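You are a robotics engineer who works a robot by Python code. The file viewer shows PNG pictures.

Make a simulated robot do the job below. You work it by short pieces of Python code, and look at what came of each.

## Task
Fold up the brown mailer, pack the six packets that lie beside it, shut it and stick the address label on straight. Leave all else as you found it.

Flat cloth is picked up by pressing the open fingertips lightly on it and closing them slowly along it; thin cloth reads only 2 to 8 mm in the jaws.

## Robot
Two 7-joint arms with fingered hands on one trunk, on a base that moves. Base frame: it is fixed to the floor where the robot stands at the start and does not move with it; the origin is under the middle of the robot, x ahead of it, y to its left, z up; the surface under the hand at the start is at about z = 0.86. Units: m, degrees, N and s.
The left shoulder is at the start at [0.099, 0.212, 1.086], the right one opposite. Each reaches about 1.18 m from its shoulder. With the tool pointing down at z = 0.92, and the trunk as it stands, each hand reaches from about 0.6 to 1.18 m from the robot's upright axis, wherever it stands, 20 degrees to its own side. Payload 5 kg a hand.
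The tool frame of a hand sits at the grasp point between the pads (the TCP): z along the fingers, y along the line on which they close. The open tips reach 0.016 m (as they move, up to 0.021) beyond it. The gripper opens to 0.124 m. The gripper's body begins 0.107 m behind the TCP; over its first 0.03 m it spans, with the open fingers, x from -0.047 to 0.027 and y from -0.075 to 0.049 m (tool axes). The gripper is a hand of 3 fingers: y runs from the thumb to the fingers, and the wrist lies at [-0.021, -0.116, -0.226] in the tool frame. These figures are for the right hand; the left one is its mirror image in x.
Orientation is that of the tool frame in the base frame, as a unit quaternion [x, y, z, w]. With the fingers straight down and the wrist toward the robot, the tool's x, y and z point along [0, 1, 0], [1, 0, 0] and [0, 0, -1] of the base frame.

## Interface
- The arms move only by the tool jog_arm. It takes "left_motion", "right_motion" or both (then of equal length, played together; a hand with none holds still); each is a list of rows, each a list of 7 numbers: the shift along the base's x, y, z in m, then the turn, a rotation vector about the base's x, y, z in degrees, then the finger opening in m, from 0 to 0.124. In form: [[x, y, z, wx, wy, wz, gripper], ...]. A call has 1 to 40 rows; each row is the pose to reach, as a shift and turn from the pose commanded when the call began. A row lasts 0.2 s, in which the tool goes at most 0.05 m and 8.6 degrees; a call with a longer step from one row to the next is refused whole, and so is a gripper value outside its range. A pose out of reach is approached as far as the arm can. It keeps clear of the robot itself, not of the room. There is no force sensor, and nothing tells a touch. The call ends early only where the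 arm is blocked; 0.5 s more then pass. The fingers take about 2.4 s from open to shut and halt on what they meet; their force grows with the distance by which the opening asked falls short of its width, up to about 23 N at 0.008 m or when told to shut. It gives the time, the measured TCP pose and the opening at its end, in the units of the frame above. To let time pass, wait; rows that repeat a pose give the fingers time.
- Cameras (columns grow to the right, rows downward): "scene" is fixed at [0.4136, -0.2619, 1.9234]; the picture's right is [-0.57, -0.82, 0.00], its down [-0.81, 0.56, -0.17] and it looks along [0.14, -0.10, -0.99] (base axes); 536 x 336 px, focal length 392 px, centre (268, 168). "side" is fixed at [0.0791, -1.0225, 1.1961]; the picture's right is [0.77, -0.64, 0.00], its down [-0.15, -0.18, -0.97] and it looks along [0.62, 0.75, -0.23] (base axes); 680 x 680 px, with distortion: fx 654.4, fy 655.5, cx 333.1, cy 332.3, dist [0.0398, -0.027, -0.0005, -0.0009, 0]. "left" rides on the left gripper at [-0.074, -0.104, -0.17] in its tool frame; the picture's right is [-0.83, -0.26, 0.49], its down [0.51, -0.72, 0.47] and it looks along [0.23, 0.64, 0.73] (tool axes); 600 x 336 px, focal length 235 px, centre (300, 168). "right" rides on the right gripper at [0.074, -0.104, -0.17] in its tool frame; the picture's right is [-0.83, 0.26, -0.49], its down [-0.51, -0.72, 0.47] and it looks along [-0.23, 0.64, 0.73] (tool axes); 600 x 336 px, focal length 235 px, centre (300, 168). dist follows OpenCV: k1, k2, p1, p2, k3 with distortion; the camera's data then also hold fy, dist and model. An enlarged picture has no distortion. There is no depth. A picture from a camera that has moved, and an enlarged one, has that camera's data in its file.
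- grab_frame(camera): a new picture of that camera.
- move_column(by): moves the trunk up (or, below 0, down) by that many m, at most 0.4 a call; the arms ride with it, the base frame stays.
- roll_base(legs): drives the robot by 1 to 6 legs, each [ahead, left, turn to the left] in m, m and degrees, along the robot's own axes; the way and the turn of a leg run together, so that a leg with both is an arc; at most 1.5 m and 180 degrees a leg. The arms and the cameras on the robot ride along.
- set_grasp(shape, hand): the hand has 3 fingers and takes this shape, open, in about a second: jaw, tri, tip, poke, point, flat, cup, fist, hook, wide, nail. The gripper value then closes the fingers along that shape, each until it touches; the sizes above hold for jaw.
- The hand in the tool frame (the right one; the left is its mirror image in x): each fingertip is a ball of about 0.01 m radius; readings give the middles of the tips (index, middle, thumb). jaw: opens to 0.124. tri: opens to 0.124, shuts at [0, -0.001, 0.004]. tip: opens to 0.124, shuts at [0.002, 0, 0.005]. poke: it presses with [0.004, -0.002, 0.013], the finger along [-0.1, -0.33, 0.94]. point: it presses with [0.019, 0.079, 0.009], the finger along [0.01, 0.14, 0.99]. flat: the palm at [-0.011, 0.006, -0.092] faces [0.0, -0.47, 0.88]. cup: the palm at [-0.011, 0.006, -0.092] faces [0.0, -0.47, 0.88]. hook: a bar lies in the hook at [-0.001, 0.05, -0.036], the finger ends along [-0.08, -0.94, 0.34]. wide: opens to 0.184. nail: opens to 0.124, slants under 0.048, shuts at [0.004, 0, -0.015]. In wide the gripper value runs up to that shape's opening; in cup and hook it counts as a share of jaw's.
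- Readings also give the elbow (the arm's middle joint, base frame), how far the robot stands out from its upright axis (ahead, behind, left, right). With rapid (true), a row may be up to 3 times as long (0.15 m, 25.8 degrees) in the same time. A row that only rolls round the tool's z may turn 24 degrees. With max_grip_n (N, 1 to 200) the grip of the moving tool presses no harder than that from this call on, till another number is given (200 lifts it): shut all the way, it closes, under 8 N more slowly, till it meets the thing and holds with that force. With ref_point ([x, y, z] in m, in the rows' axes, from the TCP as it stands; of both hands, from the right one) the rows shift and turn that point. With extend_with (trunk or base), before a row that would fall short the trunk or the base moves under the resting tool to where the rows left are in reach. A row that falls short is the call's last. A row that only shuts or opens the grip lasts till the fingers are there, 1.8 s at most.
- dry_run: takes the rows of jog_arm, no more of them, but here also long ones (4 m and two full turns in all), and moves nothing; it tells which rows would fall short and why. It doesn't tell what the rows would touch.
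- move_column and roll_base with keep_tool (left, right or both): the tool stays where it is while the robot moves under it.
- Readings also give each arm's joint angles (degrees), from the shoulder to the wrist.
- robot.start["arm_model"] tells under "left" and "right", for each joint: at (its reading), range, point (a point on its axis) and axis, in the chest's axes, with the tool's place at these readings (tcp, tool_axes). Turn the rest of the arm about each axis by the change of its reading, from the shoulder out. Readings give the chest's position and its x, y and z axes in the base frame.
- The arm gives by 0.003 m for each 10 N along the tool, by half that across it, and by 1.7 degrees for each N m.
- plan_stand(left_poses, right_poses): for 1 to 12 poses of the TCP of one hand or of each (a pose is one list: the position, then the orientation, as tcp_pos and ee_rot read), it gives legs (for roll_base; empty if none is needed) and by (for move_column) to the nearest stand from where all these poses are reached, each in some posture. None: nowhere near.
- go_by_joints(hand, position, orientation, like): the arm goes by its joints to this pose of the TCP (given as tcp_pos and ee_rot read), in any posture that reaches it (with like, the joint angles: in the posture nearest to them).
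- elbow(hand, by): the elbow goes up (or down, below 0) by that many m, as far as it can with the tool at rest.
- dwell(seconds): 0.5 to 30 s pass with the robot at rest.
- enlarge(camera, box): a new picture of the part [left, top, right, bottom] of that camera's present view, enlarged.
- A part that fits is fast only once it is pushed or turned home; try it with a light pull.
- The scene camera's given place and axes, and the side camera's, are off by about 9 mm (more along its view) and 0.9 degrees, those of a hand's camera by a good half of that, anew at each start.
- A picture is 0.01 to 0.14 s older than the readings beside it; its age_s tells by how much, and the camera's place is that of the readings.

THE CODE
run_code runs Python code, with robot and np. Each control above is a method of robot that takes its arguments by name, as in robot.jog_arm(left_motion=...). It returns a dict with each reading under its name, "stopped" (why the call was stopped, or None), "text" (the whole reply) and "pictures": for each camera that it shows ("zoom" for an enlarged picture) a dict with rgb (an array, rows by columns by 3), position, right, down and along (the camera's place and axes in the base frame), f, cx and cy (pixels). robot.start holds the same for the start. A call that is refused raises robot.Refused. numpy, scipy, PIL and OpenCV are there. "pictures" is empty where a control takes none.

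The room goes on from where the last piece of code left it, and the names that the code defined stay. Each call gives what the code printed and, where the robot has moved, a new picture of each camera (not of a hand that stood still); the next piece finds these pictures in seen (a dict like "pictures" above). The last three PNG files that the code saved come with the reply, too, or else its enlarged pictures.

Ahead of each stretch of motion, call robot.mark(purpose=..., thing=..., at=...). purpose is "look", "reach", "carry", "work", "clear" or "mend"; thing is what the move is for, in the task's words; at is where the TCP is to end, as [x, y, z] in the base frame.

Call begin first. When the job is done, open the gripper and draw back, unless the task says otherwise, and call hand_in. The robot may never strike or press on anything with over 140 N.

Request:
begin()

```text
The code runs in /workdir/runs/start0.
clock: 0.0
left_tcp_pos: [0.8031, -0.0169, 1.1319]
left_ee_rot: [0.707, 0.707, 0.0, 0.0]
left_gripper_width: 0.1237
left_shape: jaw
left_fingertips: [[-0.0092, 0.0711, 0.0037], [0.0157, 0.0704, 0.0051], [0.0002, -0.072, 0.0019]]
left_joint angles: [119.8, 14.8, -45.7, 93.8, 45.3, -115.2, 51.5]
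left_elbow: [0.5688, 0.3106, 1.0601]
right_tcp_pos: [0.4865, -0.568, 1.0517]
right_ee_rot: [0.707, 0.707, 0.0, 0.0]
right_gripper_width: 0.1239
right_shape: jaw
right_fingertips: [[0.0095, 0.071, 0.004], [-0.0157, 0.0723, 0.0054], [0.0008, -0.0722, 0.002]]
right_joint angles: [58.7, 146.7, -40.4, 123.1, -32.2, 27.1, 160.2]
right_elbow: [-0.0226, -0.4923, 1.4555]
trunk travel left (down, up): [-0.275, 0.288]
robot x, y, heading: [-0.001, 0.0001, -0.2]
stands out: [0.901, 0.297, 0.398, 0.668]
chest position: [0.082, 0.0, 1.0978]
chest axes: [[0.8074, 0.0, -0.59], [0.0, 1.0, 0.0], [0.59, 0.0, 0.8074]]
at 0 s; pictures: scene, right, left, side
```

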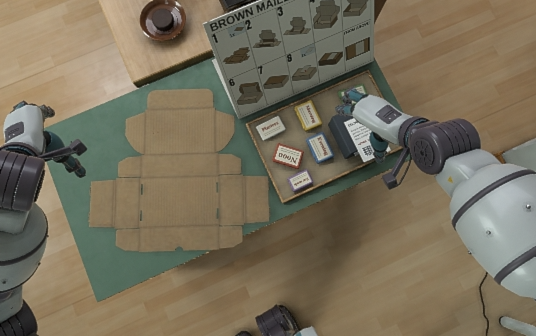

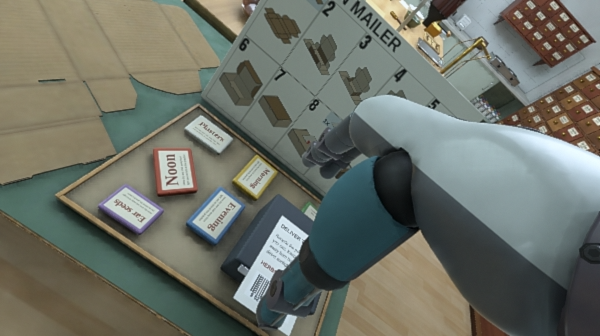

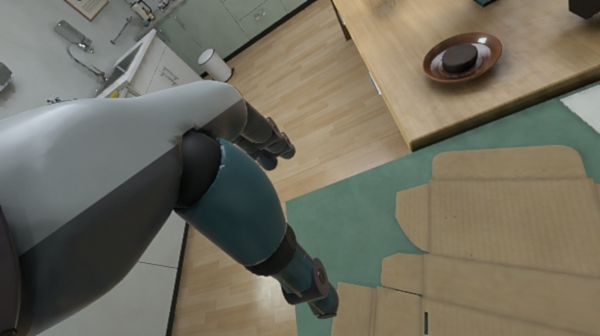

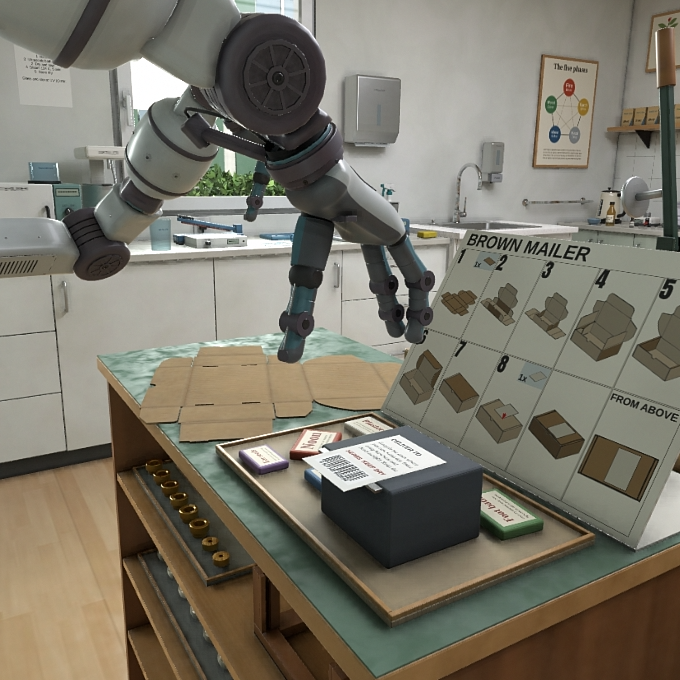

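```python
from PIL import Image
import cv2, json
print(robot.start.keys())
for k,v in robot.start['pictures'].items():
    print(k,{a:b for a,b in v.items() if a!='rgb'})
print(robot.start['arm_model'])
def sv(p,name):
    Image.fromarray(np.asarray(p['rgb']).astype(np.uint8)).save(name)
r=robot.enlarge(camera='side',box=[380,220,680,560]); sv(r['pictures']['zoom'],'a.png'); print(r['text'])
print({a:b for a,b in r['pictures']['zoom'].items() if a!='rgb'}, r['pictures']['zoom']['rgb'].shape)
r=robot.enlarge(camera='scene',box=[70,70,290,270]); sv(r['pictures']['zoom'],'b.png')
r=robot.enlarge(camera='scene',box=[230,50,410,220]); sv(r['pictures']['zoom'],'c.png')
```

```text
dict_keys(['stopped', 'text', 'clock', 'left_tcp_pos', 'left_ee_rot', 'left_gripper_width', 'left_shape', 'left_fingertips', 'left_joint angles', 'left_elbow', 'right_tcp_pos', 'right_ee_rot', 'right_gripper_width', 'right_shape', 'right_fingertips', 'right_joint angles', 'right_elbow', 'trunk travel left (down, up)', 'robot x, y, heading', 'stands out', 'chest position', 'chest axes', 'pictures', 'arm_model'])
scene {'position': array([ 0.4136, -0.2619,  1.9234]), 'right': array([-0.567 , -0.8237,  0.    ]), 'down': array([-0.8119,  0.5588, -0.1689]), 'along': array([ 0.1391, -0.0958, -0.9856]), 'f': 391.8, 'cx': 268.0, 'cy': 168.0, 'age_s': 0.096}
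right {'position': array([ 0.3826, -0.4952,  1.2205]), 'right': array([ 0.2609, -0.8302,  0.4928]), 'down': array([-0.7214, -0.5069, -0.4719]), 'along': array([ 0.6415, -0.2324, -0.731 ]), 'f': 234.9, 'cx': 300.0, 'cy': 168.0, 'age_s': 0.014}
left {'position': array([ 0.701 , -0.0902,  1.3021]), 'right': array([-0.2606, -0.8309, -0.4916]), 'down': array([-0.7216,  0.5059, -0.4726]), 'along': array([ 0.6414,  0.2316, -0.7315]), 'f': 234.9, 'cx': 300.0, 'cy': 168.0, 'age_s': 0.015}
side {'position': array([ 0.0791, -1.0225,  1.1961]), 'right': array([ 0.7681, -0.6404,  0.    ]), 'down': array([-0.1488, -0.1785, -0.9726]), 'along': array([ 0.6228,  0.7471, -0.2324]), 'f': 654.4, 'cx': 333.1, 'cy': 332.3, 'fy': 655.5, 'dist': array([ 0.0398, -0.027 , -0.0005, -0.0009,  0.    ]), 'model': 'radial', 'age_s': 0.048}
{'left': {'at': [119.82, 14.78, -45.75, 93.76, 45.28, -115.17, 51.46], 'range': [[-66.0, 170.0], [-23.0, 147.0], [-147.0, 147.0], [2.0, 144.0], [-164.0, 164.0], [-115.0, 115.0], [-172.0, 172.0]], 'point': [[0.02, 0.1279, 0.0], [0.02, 0.2117, 0.0], [0.1404, 0.2483, 0.069], [0.4145, 0.3089, 0.255], [0.4098, 0.2164, 0.3676], [0.3368, 0.0038, 0.5668], [0.3894, 0.0038, 0.5508]], 'axis': [[0.0, -1.0, 0.0], [-0.4973, 0.0, 0.8676], [-0.8389, -0.2551, -0.4808], [0.5106, -0.6747, -0.5329], [0.2431, 0.7078, -0.6632], [-0.2267, -0.6233, -0.7484], [-0.957, -0.0003, 0.2901]], 'slides': [False, False, False, False, False, False, False], 'tcp': [0.5633, -0.0175, 0.4529], 'tool_axes': [[-0.0004, 1.0, -0.0002], [0.8076, 0.0004, 0.5897], [0.5897, 0.0, -0.8076]]}, 'right': {'at': [58.68, 146.68, -40.41, 123.07, -32.17, 27.12, 160.22], 'range': [[-66.0, 170.0], [-23.0, 147.0], [-147.0, 147.0], [2.0, 144.0], [-164.0, 164.0], [-115.0, 115.0], [-172.0, 172.0]], 'point': [[0.02, -0.128, 0.0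], [0.02, -0.2117, 0.0], [-0.0825, -0.2906, 0.0623], [-0.2964, -0.494, 0.2245], [-0.1662, -0.543, 0.2683], [0.1269, -0.5893, 0.3142], [0.1796, -0.5893, 0.2983]], 'axis': [[0.0, -1.0, 0.0], [-0.5198, 0.0, -0.8543], [-0.7138, -0.5494, 0.4344], [-0.0203, 0.6362, 0.7713], [0.9761, -0.1542, 0.1529], [0.0979, 0.941, 0.3239], [0.9572, 0.0001, -0.2895]], 'slides': [False, False, False, False, False, False, False], 'tcp': [0.3535, -0.5679, 0.2005], 'tool_axes': [[0.0, 1.0, 0.0001], [0.8073, 0.0, 0.5902], [0.5902, 0.0001, -0.8073]]}}
2.01 times; it has an f, cx and cy of its own
{'position': array([ 0.0791, -1.0225,  1.1961]), 'right': array([ 0.7681, -0.6404,  0.    ]), 'down': array([-0.1488, -0.1785, -0.9726]), 'along': array([ 0.6228,  0.7471, -0.2324]), 'f': 1315.2, 'cx': -18.2, 'cy': 224.8, 'age_s': 0.048} (680, 680, 3)
at 0 s; pictures: a.png, b.png, c.png
```

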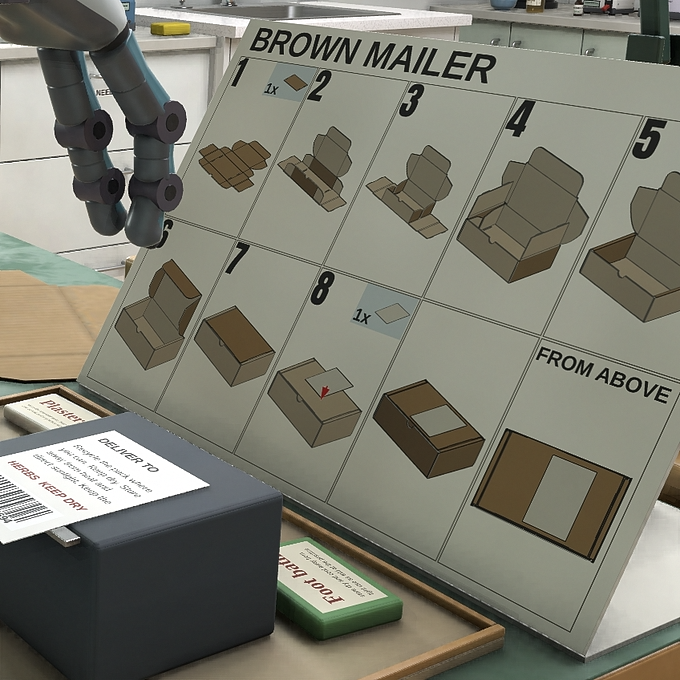

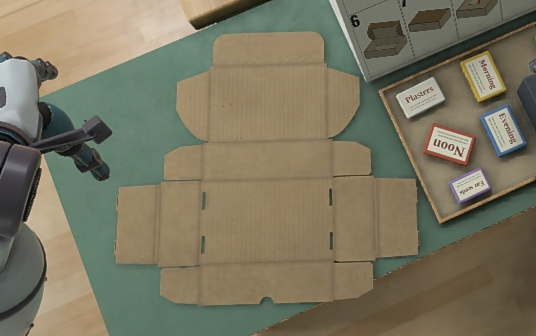

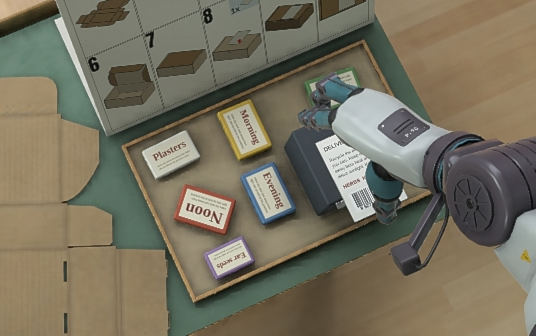

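```python
def zoom(cam,box,name):
    r=robot.enlarge(camera=cam,box=box); p=r['pictures']['zoom']; sv(p,name); return p
z1=zoom('side',[470,250,600,380],'a.png')
z2=zoom('side',[570,260,680,400],'b.png')
z3=zoom('side',[390,340,570,480],'c.png')
```

```text
at 0 s; pictures: a.png, b.png, c.png
```

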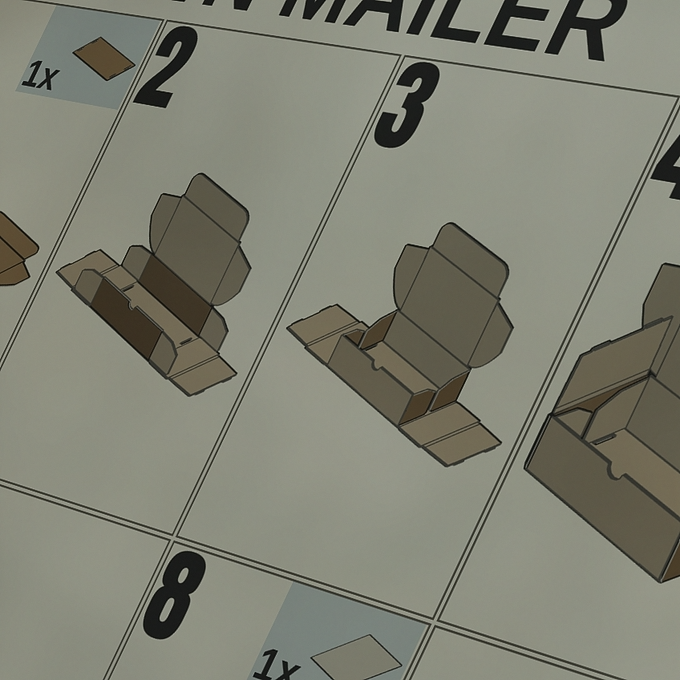

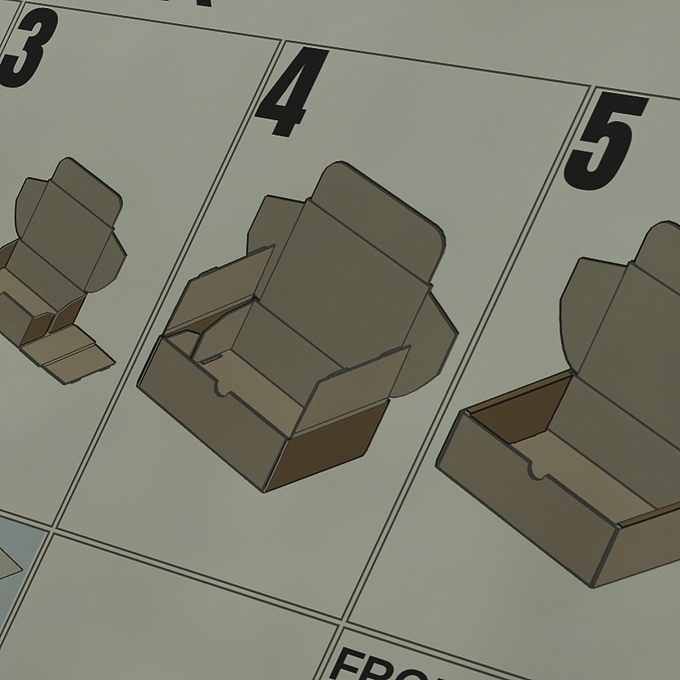

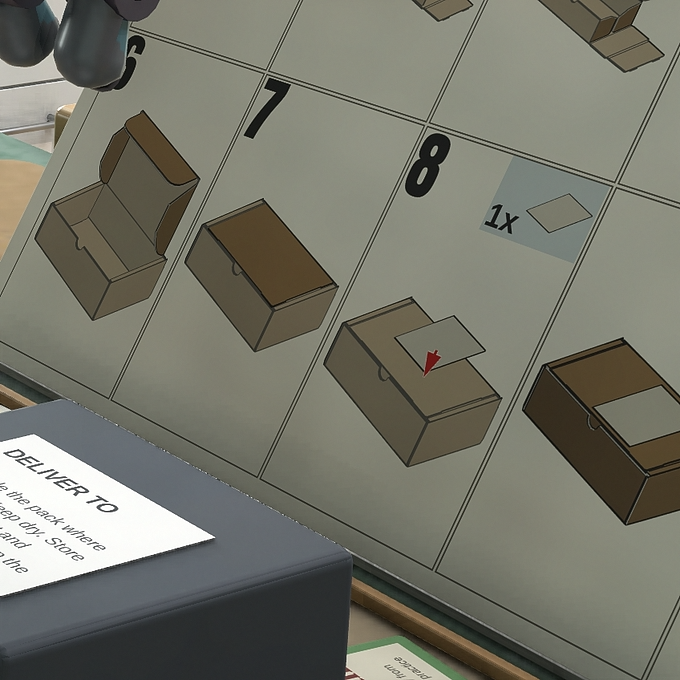

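```python
z1=zoom('side',[510,380,670,520],'a.png')
z2=zoom('side',[290,400,490,580],'b.png')
z3=zoom('scene',[200,0,380,120],'c.png')
```

```text
at 0 s; pictures: a.png, b.png, c.png
```

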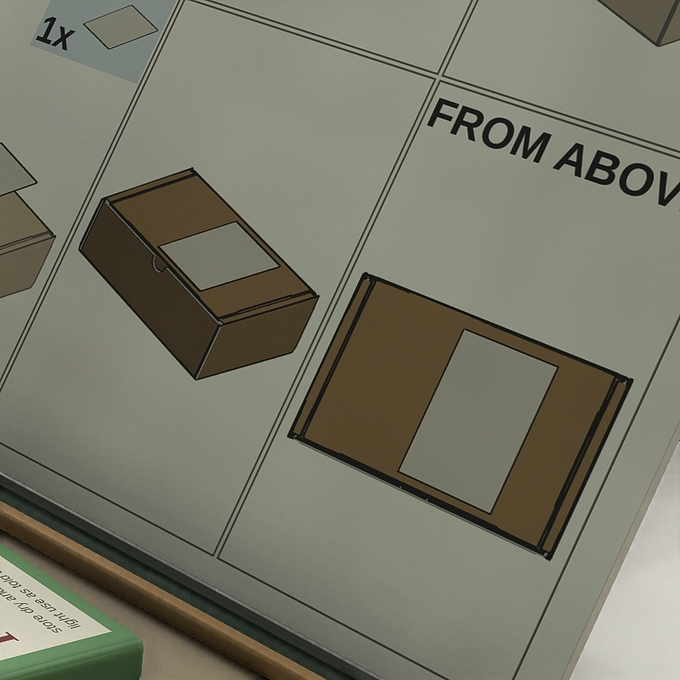

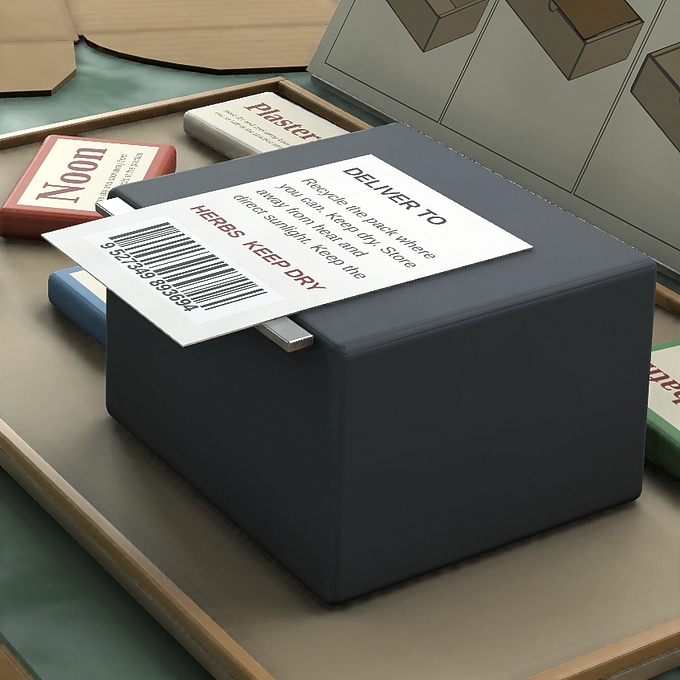

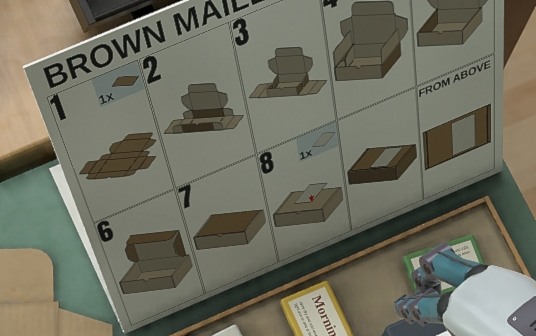

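```python
zA=zoom('scene',[85,150,185,260],'a.png')
zB=zoom('scene',[180,150,280,260],'b.png')
zC=zoom('scene',[115,80,245,170],'c.png')
for z in (zA,zB,zC): print(z['f'],z['cx'],z['cy'],z['rgb'].shape)
```

```text
1196.7 674.3 55.0 (336, 536, 3)
1196.7 384.1 55.0 (336, 536, 3)
1462.7 596.5 328.5 (336, 536, 3)
at 0 s; pictures: a.png, b.png, c.png
```

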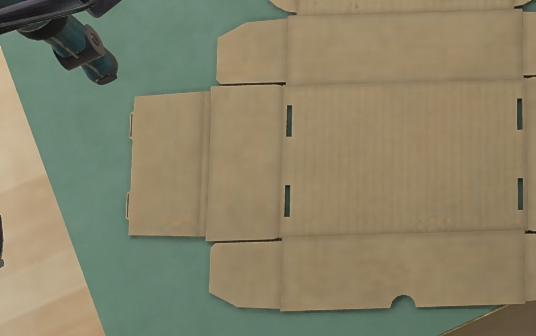

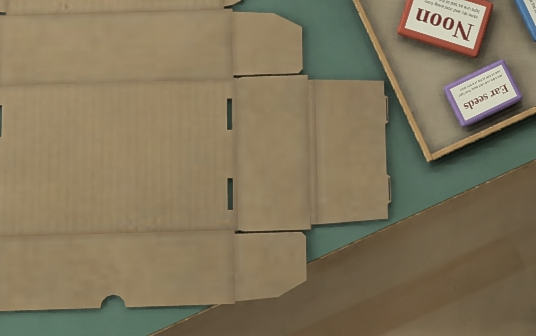

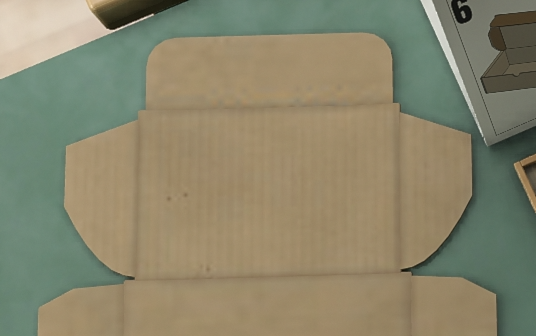

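```python
zS=zoom('side',[120,320,420,470],'a.png')
zL=zoom('left',[320,130,600,336],'b.png')
zR=zoom('right',[0,0,240,200],'c.png')
for z in (zS,zL,zR): print(z['f'],z['cx'],z['cy'],z['rgb'].shape)
```

```text
1488.5 482.4 197.8 (680, 680, 3)
383.2 110.7 62.0 (336, 600, 3)
394.7 504.0 282.2 (336, 600, 3)
at 0 s; pictures: a.png, b.png, c.png
```

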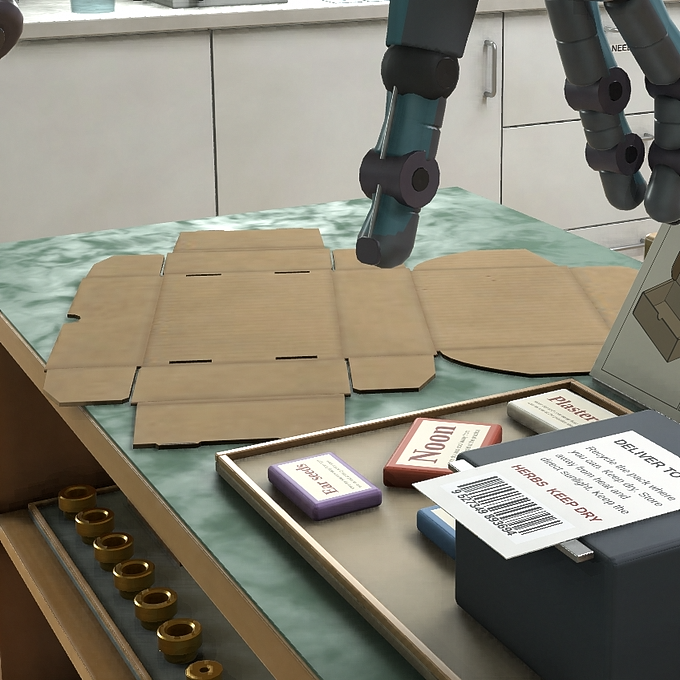

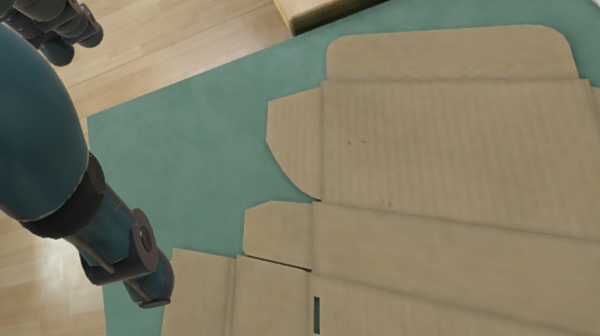

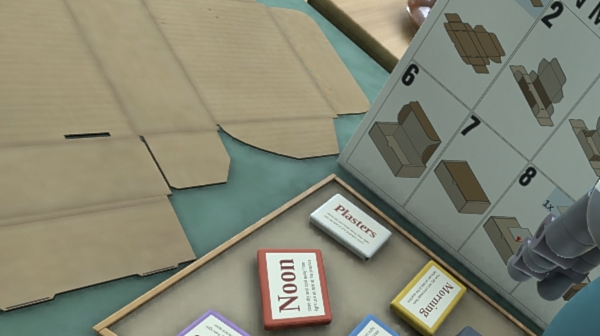

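```python
from scipy.spatial.transform import Rotation as Rot
from scipy.optimize import least_squares
np.set_printoptions(precision=4,suppress=True,linewidth=160)
def ray(p,u,v):
    x=(u-p['cx'])/p['f']; y=(v-p['cy'])/p.get('fy',p['f'])
    if 'dist' in p and p['dist'] is not None:
        K=np.array([[p['f'],0,p['cx']],[0,p.get('fy',p['f']),p['cy']],[0,0,1]])
        x,y=cv2.undistortPoints(np.array([[[u,v]]],float),K,np.array(p['dist'],float))[0,0]
    d=np.array(p['along'])+x*np.array(p['right'])+y*np.array(p['down'])
    return np.array(p['position'],float),d/np.linalg.norm(d)
def onz(p,u,v,z):
    o,d=ray(p,u,v); return o+d*(z-o[2])/d[2]
def proj(p,X):
    X=np.atleast_2d(X)-np.array(p['position'])
    zc=X@np.array(p['along']); x=X@np.array(p['right'])/zc; y=X@np.array(p['down'])/zc
    if 'dist' in p and p['dist'] is not None:
        k1,k2,p1,p2,k3=p['dist']; r2=x*x+y*y; s=1+k1*r2+k2*r2*r2+k3*r2**3
        x,y=x*s+2*p1*x*y+p2*(r2+2*x*x), y*s+p1*(r2+2*y*y)+2*p2*x*y
    return np.stack([p['cx']+p['f']*x,p['cy']+p.get('fy',p['f'])*y],1)
def tri(obs):
    A=np.zeros((3,3));b=np.zeros(3)
    for p,u,v in obs:
        o,d=ray(p,u,v); M=np.eye(3)-np.outer(d,d); A+=M; b+=M@o
    X=np.linalg.solve(A,b)
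    return X,[float(np.round(np.linalg.norm(np.cross(X-ray(p,u,v)[0],ray(p,u,v)[1])),4)) for p,u,v in obs]
print('slotR far', tri([(zB,229.5,98),(zS,317,356),(zR,109,134)]))
print('slotR far near end', tri([(zB,229.5,130),(zS,275,358),(zR,65,137)]))
print('slotL far', tri([(zA,289.5,105),(zS,310,271),(zL,317,296)]))
print('dustL corner', tri([(zC,66,146),(zL,268,101)]))
print('innerL far', tri([(zA,135,96.5),(zL,174,248),(zS,318,228.5)]))
print('innerR far', tri([(zB,384,81),(zR,196,259)]))
print('innerR near', tri([(zB,388,218),(zS,133,445)]))
print('tray corner', tri([(zB,429,160),(zS,217,455),(zR,94,327)]))
```

```text
slotR far (array([ 0.6052, -0.226 ,  0.8618]), [0.0054, 0.0054, 0.0009])
slotR far near end (array([ 0.5818, -0.2107,  0.8613]), [0.0047, 0.0054, 0.001])
slotL far (array([ 0.7174, -0.0547,  0.8613]), [0.0039, 0.0094, 0.0056])
dustL corner (array([ 0.9036, -0.1159,  0.8674]), [0.0015, 0.0015])
innerL far (array([0.8014, 0.0567, 0.8607]), [0.0056, 0.0055, 0.0111])
innerR far (array([ 0.5419, -0.3503,  0.8639]), [0.0021, 0.0021])
innerR near (array([ 0.4385, -0.284 ,  0.8603]), [0.0035, 0.0035])
tray corner (array([ 0.4603, -0.3413,  0.8681]), [0.0035, 0.0034, 0.0017])
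at 0 s; pictures: none, as the robot has not moved
```

```python
def grab_tiles(cam,x0,y0,x1,y1,w,h):
    out=[]
    xs=np.arange(x0,x1,w*0.85); ys=np.arange(y0,y1,h*0.85)
    for y in ys:
        for x in xs:
            out.append(robot.enlarge(camera=cam,box=[int(x),int(y),int(x+w),int(y+h)])['pictures']['zoom'])
    return out
tiles0=grab_tiles('scene',80,75,280,262,90,56)
print(len(tiles0))
def rectify(tiles,O,U,V,ur,vr,res,fix=None):
    us=np.arange(ur[0],ur[1],res); vs=np.arange(vr[1],vr[0],-res)
    UU,VV=np.meshgrid(us,vs)
    P=O[None]+UU.reshape(-1,1)*U[None]+VV.reshape(-1,1)*V[None]
    img=np.zeros(UU.shape+(3,),np.float32); best=np.full(UU.shape,-1e9)
    for p in tiles:
        q=fix(p) if fix else p
        uv=proj(q,P).reshape(UU.shape+(2,)).astype(np.float32)
        H,W=p['rgb'].shape[:2]
        m=np.minimum(np.minimum(uv[...,0],W-uv[...,0]),np.minimum(uv[...,1],H-uv[...,1]))
        im=cv2.remap(np.asarray(p['rgb']).astype(np.uint8),uv[...,0]-0.5,uv[...,1]-0.5,cv2.INTER_LINEAR)
        k=(m>best)&(m>0); img[k]=im[k]; best[k]=m[k]
    return img.astype(np.uint8)
def grid(img,ur,vr,res,step=0.02):
    img=img.copy()
    for u in np.arange(np.ceil(ur[0]/step)*step,ur[1],step):
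        x=int(round((u-ur[0])/res)); cv2.line(img,(x,0),(x,8),(255,255,0),1); cv2.putText(img,'%d'%round(u*1000),(x-12,20),0,0.33,(255,255,0),1)
        for v in np.arange(np.ceil(vr[0]/step)*step,vr[1],step):
            y=int(round((vr[1]-v)/res)); cv2.circle(img,(x,y),1,(255,0,0),-1)
    for v in np.arange(np.ceil(vr[0]/step)*step,vr[1],step):
        y=int(round((vr[1]-v)/res)); cv2.line(img,(0,y),(8,y),(255,255,0),1); cv2.putText(img,'%d'%round(v*1000),(10,y+4),0,0.33,(255,255,0),1)
    return img
s=[onz(zA,289.5,105,0.862),onz(zA,287,217,0.862),onz(zB,229.5,98,0.862),onz(zB,230,210,0.862)]
O=np.mean(s,0); U=(s[2]+s[3]-s[0]-s[1]); U/=np.linalg.norm(U); V=np.cross([0,0,1],U)
print(s,O,U,V,np.degrees(np.arctan2(V[1],V[0])))
ur=(-0.26,0.26);vr=(-0.16,0.34)
img=rectify(tiles0,O,U,V,ur,vr,0.0005)
Image.fromarray(grid(img,ur,vr,0.0005)).save('a.png')
```

```text
12
[array([ 0.721 , -0.0562,  0.862 ]), array([ 0.6375, -0.0025,  0.862 ]), array([ 0.6097, -0.2291,  0.862 ]), array([ 0.5263, -0.1748,  0.862 ])] [ 0.6236 -0.1156  0.862 ] [-0.5418 -0.8405  0.    ] [ 0.8405 -0.5418  0.    ] -32.80927826604455
at 0 s; pictures: a.png
```

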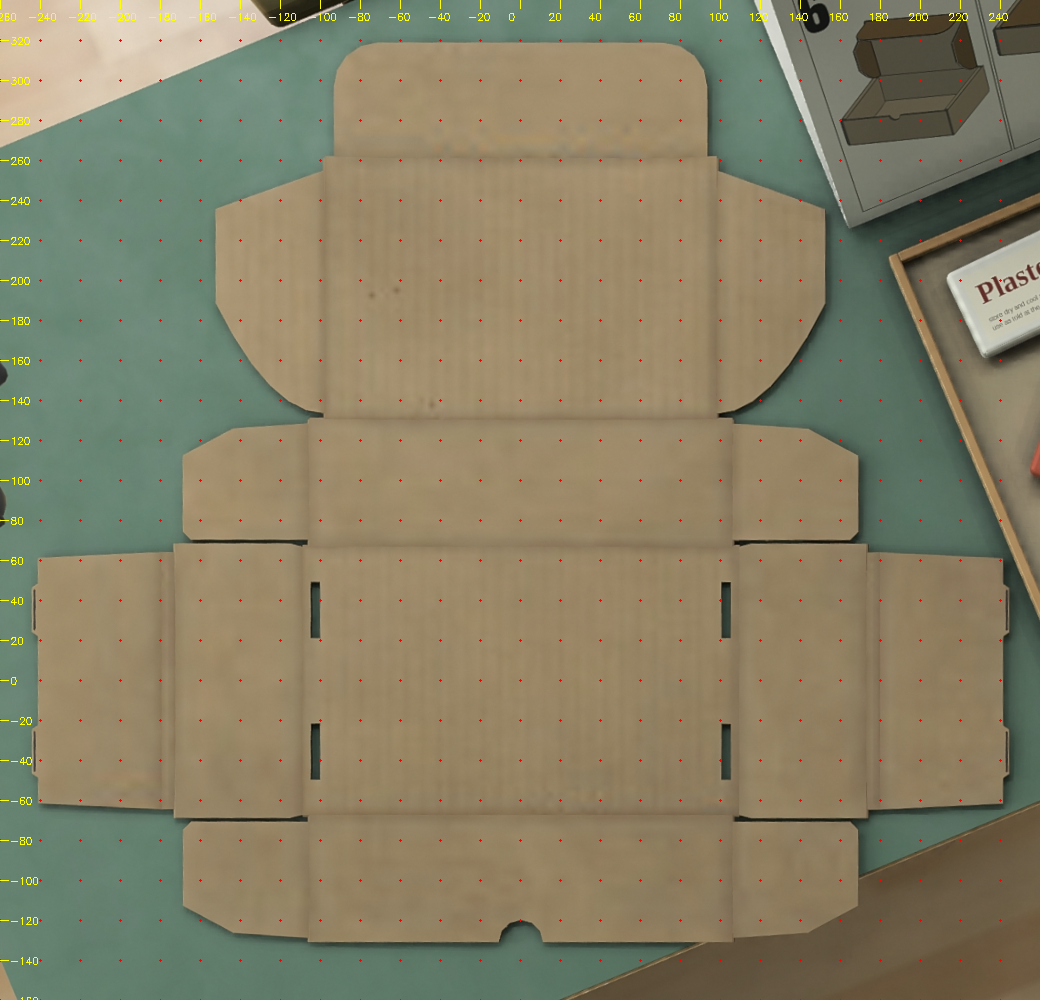

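```python
z1=zoom('side',[130,350,244,464],'a.png')
z2=zoom('side',[280,320,394,434],'b.png')
z3=zoom('right',[0,120,130,193],'c.png')
```

```text
at 0 s; pictures: a.png, b.png, c.png
```

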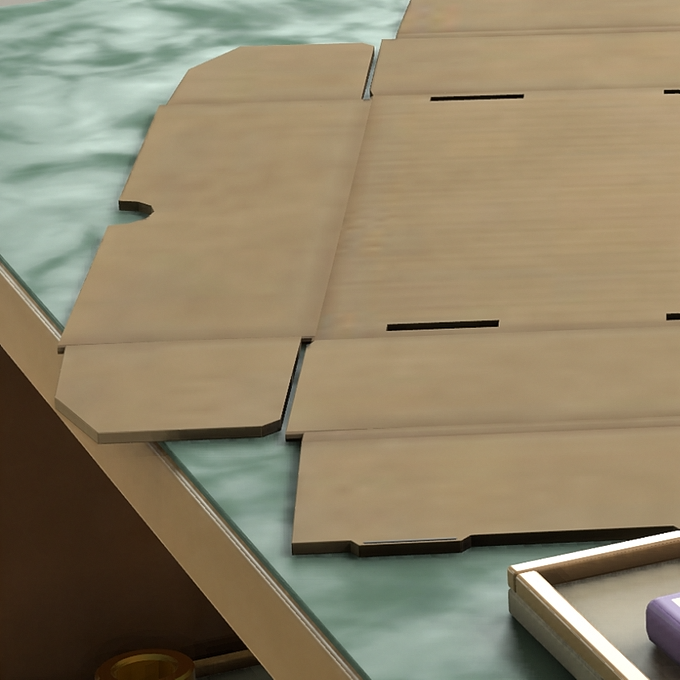

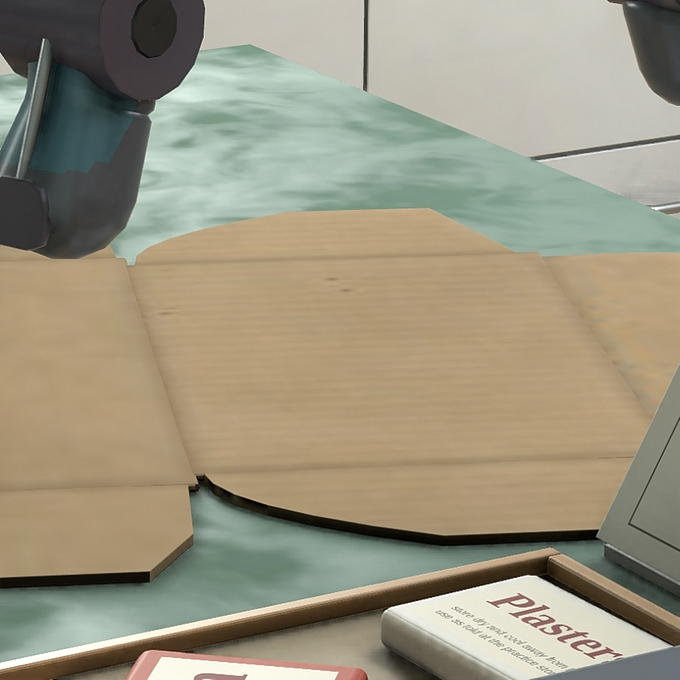

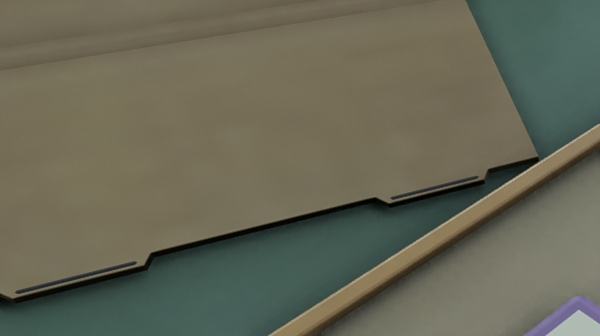

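```python
z1=zoom('side',[230,120,480,370],'a.png')
z2=zoom('side',[245,255,359,369],'b.png')
z3=zoom('side',[345,240,459,354],'c.png')
```

```text
at 0 s; pictures: a.png, b.png, c.png
```

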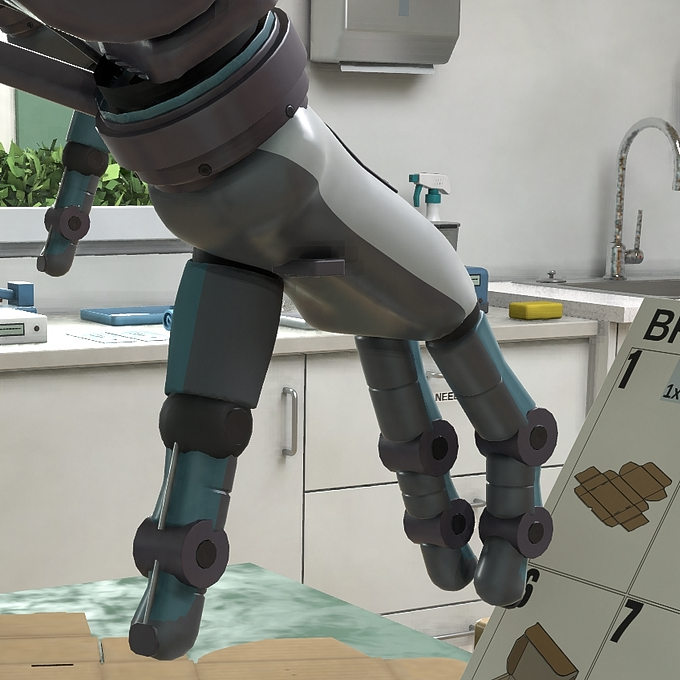

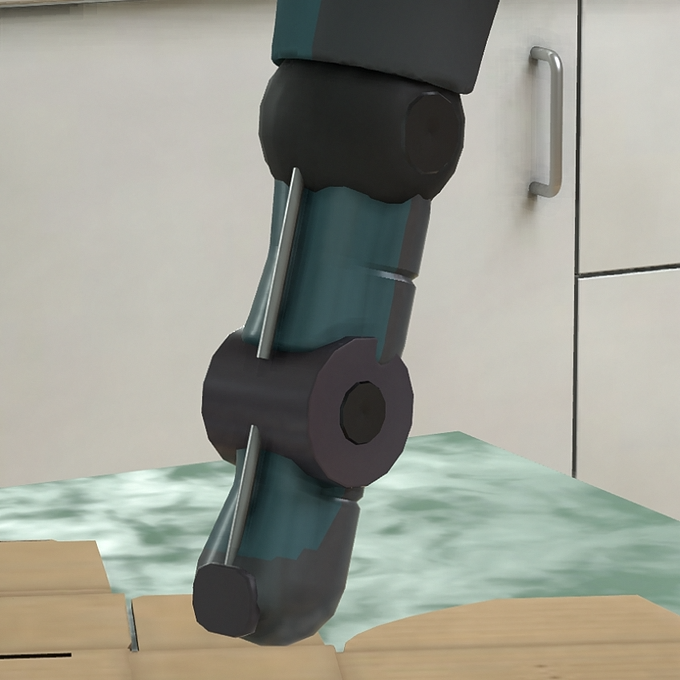

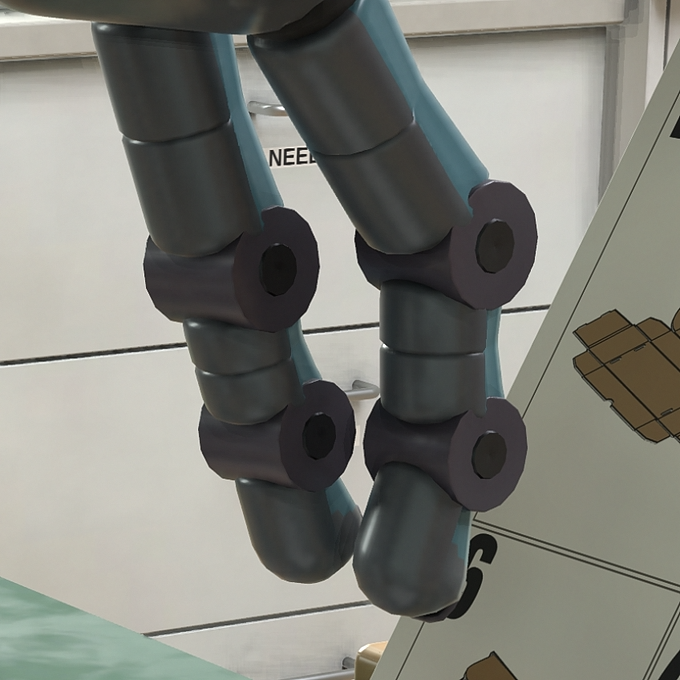

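```python
import datetime; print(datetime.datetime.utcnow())
S0=robot.start['pictures']
for n,uv in dict(BL=(46,128),FL=(97,302),FR=(405,160),BR=(372,45),back2=(212,58)).items(): print(n,onz(S0['scene'],*uv,0.859))
tiles1=grab_tiles('scene',30,0,420,310,180,113)
ur=(0.30,1.25);vr=(-0.85,0.35)
img=rectify(tiles1,np.array([0,0,0.862]),np.array([0,-1.,0]),np.array([1.,0,0]),(-0.35,0.85),(0.25,1.2),0.001)
Image.fromarray(grid(img,(-0.35,0.85),(0.25,1.2),0.001,0.05)).save('a.png')
print(robot.plan_stand(left_poses=[[0.62,-0.05,0.87,0.707,0.707,0,0]],right_poses=[[0.52,-0.05,0.87,0.707,0.707,0,0]])['text'])
```

```text
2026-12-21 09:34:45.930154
BL [1.0107 0.0831 0.859 ]
FL [0.5247 0.2021 0.859 ]
FR [ 0.3674 -0.6902  0.859 ]
BR [ 0.6915 -0.821   0.859 ]
back2 [ 0.922 -0.415  0.859]
Traceback (most recent call last):
  File "code10", line 5, in <module>
    tiles1=grab_tiles('scene',30,0,420,310,180,113)
  File "code7", line 7, in grab_tiles
    out.append(robot.enlarge(camera=cam,box=[int(x),int(y),int(x+w),int(y+h)])['pictures']['zoom'])
               ~~~~~~~~~~~~~^^^^^^^^^^^^^^^^^^^^^^^^^^^^^^^^^^^^^^^^^^^^^^^^^^
Refused: 401 is not a number from 0 to 336
at 0 s; pictures: 041_zoom.png, 042_zoom.png, 043_zoom.png
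```

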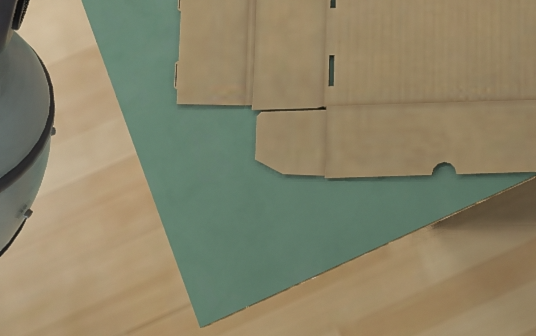

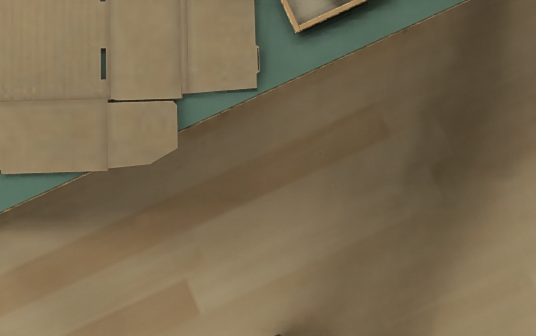

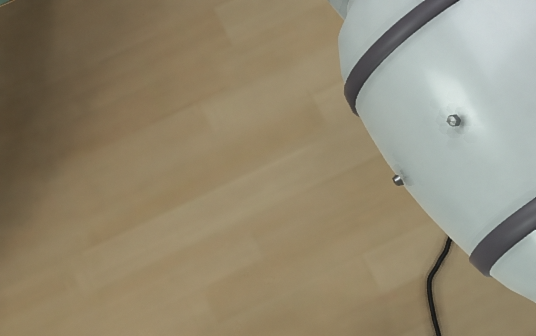

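```python
def grab_tiles(cam,x0,y0,x1,y1,w,h):
    W,H={'scene':(536,336),'side':(680,680),'left':(600,336),'right':(600,336)}[cam]
    out=[]
    nx=int(np.ceil(max(x1-x0-w,0)/(w*0.88)))+1; ny=int(np.ceil(max(y1-y0-h,0)/(h*0.88)))+1
    for y in np.linspace(y0,max(y1-h,y0),ny):
        for x in np.linspace(x0,max(x1-w,x0),nx):
            x=min(max(x,0),W-w); yy=min(max(y,0),H-h)
            out.append(robot.enlarge(camera=cam,box=[int(x),int(yy),int(x)+w,int(yy)+h])['pictures']['zoom'])
    return out
tiles1=grab_tiles('scene',30,0,420,310,180,113)
img=rectify(tiles1,np.array([0,0,0.862]),np.array([0,-1.,0]),np.array([1.,0,0]),(-0.35,0.85),(0.25,1.2),0.001)
Image.fromarray(grid(img,(-0.35,0.85),(0.25,1.2),0.001,0.05)).save('a.png')
print(robot.plan_stand(left_poses=[[0.62,-0.05,0.87,0.707,0.707,0,0]],right_poses=[[0.52,-0.05,0.87,0.707,0.707,0,0]])['text'])
```

```text
legs: []
by: 0.1
at 0 s; pictures: scene, side, a.png
```

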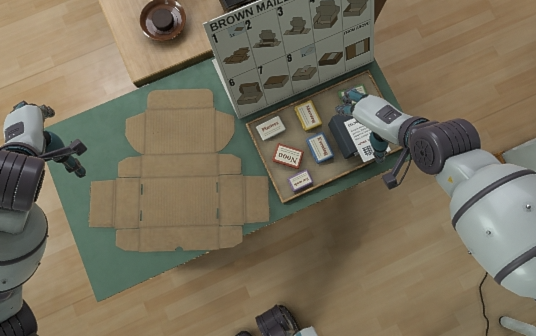

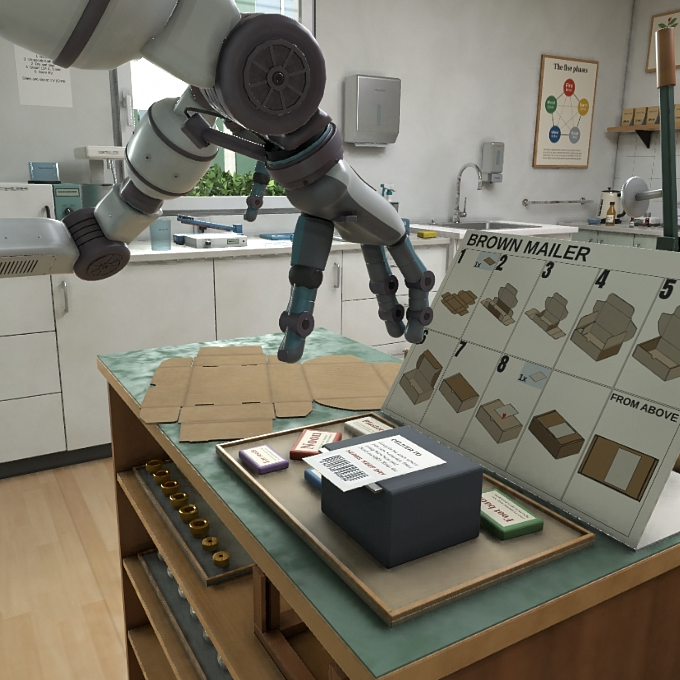

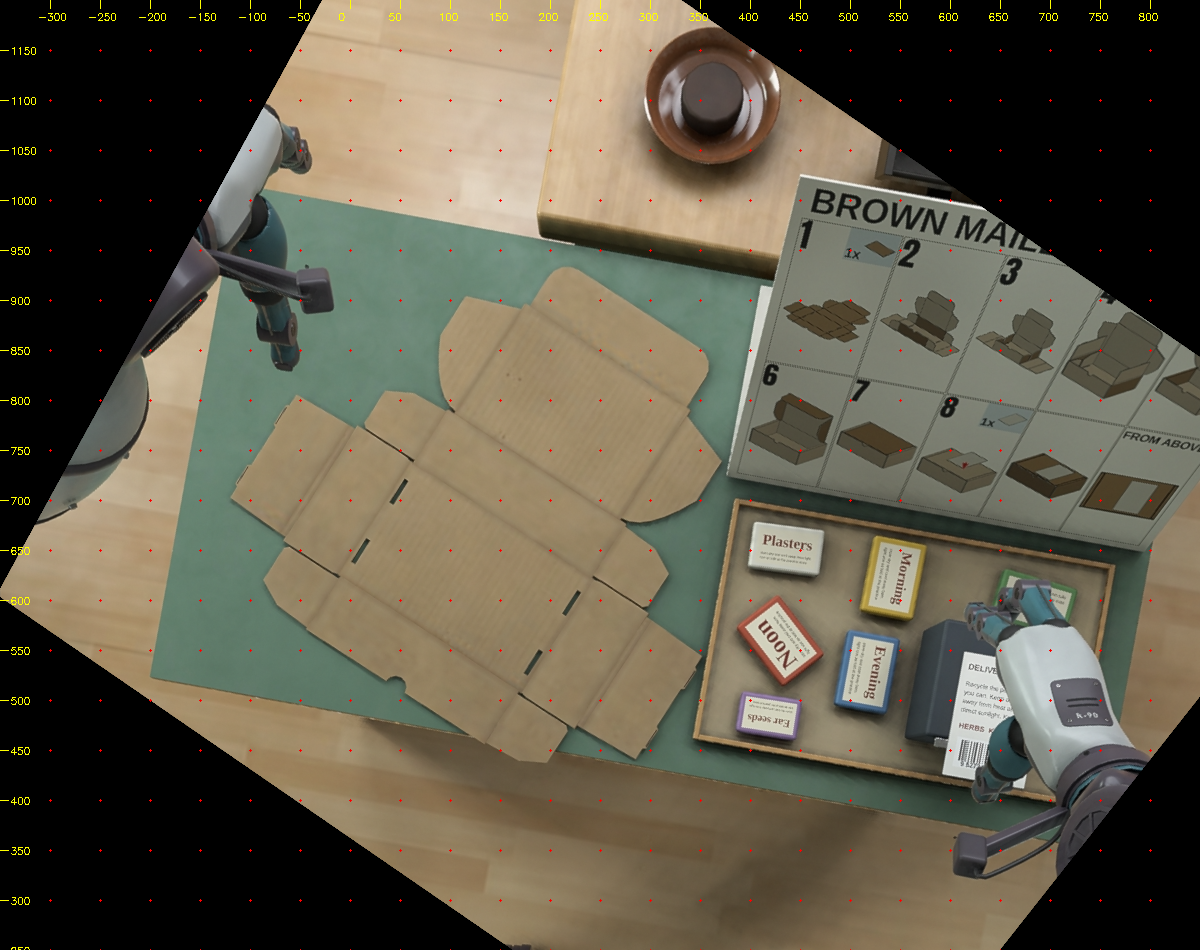

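```python
AM=robot.start['arm_model']
def fk_chest(side,q,full=False):
    m=AM[side]; R=np.eye(3); t=np.zeros(3); pts=[]; axs=[]
    for i in range(7):
        p=np.array(m['point'][i]); a=np.array(m['axis'][i]); a=a/np.linalg.norm(a)
        pts.append(R@p+t); axs.append(R@a)
        Ri=Rot.from_rotvec(a*np.radians(q[i]-m['at'][i])).as_matrix()
        t=R@(p-Ri@p)+t; R=R@Ri
    T=np.array(m['tool_axes']).T
    P=R@np.array(m['tcp'])+t
    return (P,R@T,np.array(pts),np.array(axs)) if full else (P,R@T)
Cp=np.array(robot.start['chest position']); Ca=np.array(robot.start['chest axes']).T
for s_ in ('left','right'):
    P,R,pts,axs=fk_chest(s_,AM[s_]['at'],True)
    print(Cp+Ca@P, (Ca@R).T, '\n',Cp+pts@Ca.T, '\n', axs@Ca.T)
```

```text
[ 0.804  -0.0175  1.1311] [[-0.0004  1.      0.0001]
 [ 1.      0.0004 -0.0004]
 [-0.0004  0.     -1.    ]] 
 [[0.0981 0.1279 1.086 ]
 [0.0981 0.2117 1.086 ]
 [0.2361 0.2483 1.0707]
 [0.5671 0.3089 1.0591]
 [0.6298 0.2164 1.1528]
 [0.6883 0.0038 1.3567]
 [0.7214 0.0038 1.3128]] 
 [[ 0.     -1.      0.    ]
 [ 0.1104  0.      0.9939]
 [-0.961  -0.2551  0.1068]
 [ 0.0979 -0.6747 -0.7315]
 [-0.195   0.7078 -0.6789]
 [-0.6246 -0.6233 -0.4705]
 [-0.6015 -0.0003  0.7989]]
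[ 0.4857 -0.5679  1.0511] [[ 0.0001  1.      0.0001]
 [ 1.      0.      0.0002]
 [ 0.0002  0.0001 -1.    ]] 
 [[ 0.0981 -0.128   1.086 ]
 [ 0.0981 -0.2117  1.086 ]
 [ 0.0521 -0.2906  1.1968]
 [-0.0249 -0.494   1.4539]
 [ 0.1061 -0.543   1.4125]
 [ 0.3698 -0.5893  1.2766]
 [ 0.403  -0.5893  1.2327]] 
 [[ 0.     -1.      0.    ]
 [-0.9237  0.     -0.3831]
 [-0.32   -0.5494  0.7719]
 [ 0.4387  0.6362  0.6347]
 [ 0.8783 -0.1542 -0.4525]
 [ 0.2701  0.941   0.2038]
 [ 0.602   0.0001 -0.7985]]
at 0 s; pictures: none, as the robot has not moved
```

```python
LOG=[]
def brief(r):
    global last
    last=r; LOG.append({k:v for k,v in r.items() if k not in('pictures',)})
    print('t',r.get('clock'),'stopped',r.get('stopped'))
    for s in ('left','right'):
        print(s,r[s+'_tcp_pos'],r[s+'_ee_rot'],r[s+'_gripper_width'],r[s+'_shape'],'q',r[s+'_joint angles'],'tips',np.array(r[s+'_fingertips']).round(4).tolist())
robot.mark(purpose='reach',thing='brown mailer',at=[0.803,-0.017,1.132])
r=robot.move_column(by=0.25,keep_tool='both'); print(r['text'])
r=robot.set_grasp(shape='nail',hand='left'); brief(r)
```

```text
clock: 4.4
left_tcp_pos: [0.8047, -0.0177, 1.1304]
left_ee_rot: [0.707, 0.707, -0.001, -0.001]
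left_gripper_width: 0.1237
left_shape: jaw
left_fingertips: [[-0.0092, 0.0711, 0.0037], [0.0157, 0.0704, 0.0051], [0.0002, -0.072, 0.0019]]
left_joint angles: [84.1, 20.8, -58.7, 92.8, 37.6, -93.3, 54.8]
left_elbow: [0.4718, 0.3518, 1.1928]
right_tcp_pos: [0.4868, -0.5682, 1.0514]
right_ee_rot: [0.707, 0.707, 0.0, 0.0]
right_gripper_width: 0.1238
right_shape: jaw
right_fingertips: [[0.0095, 0.071, 0.004], [-0.0157, 0.0723, 0.0054], [0.0008, -0.0722, 0.002]]
right_joint angles: [4.1, 133.5, -37.1, 122.0, -38.5, -5.9, 161.8]
right_elbow: [0.1243, -0.5763, 1.6433]
trunk travel left (down, up): [-0.525, 0.038]
robot x, y, heading: [-0.001, 0.0001, -0.2]
stands out: [0.901, 0.26, 0.444, 0.689]
chest position: [0.0164, -0.0002, 1.3473]
chest axes: [[0.9648, 0.0, -0.2629], [0.0, 1.0, 0.0], [0.2629, 0.0, 0.9648]]
t 5.3 stopped None
left [0.8046, -0.0185, 1.1314] [0.707, 0.707, -0.001, -0.001] 0.1165 nail q [84.2, 20.8, -58.7, 92.8, 37.6, -93.3, 54.8] tips [[-0.0004, 0.0709, 0.0028], [0.0133, -0.0042, -0.0509], [0.0002, -0.072, 0.0019]]
right [0.4863, -0.5681, 1.0512] [0.707, 0.707, 0.0, 0.0] 0.1238 jaw q [4.0, 133.5, -37.1, 122.0, -38.5, -5.9, 161.7] tips [[0.0095, 0.071, 0.004], [-0.0157, 0.0723, 0.0054], [0.0008, -0.0722, 0.002]]
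at 5 s; pictures: scene, left, side
```

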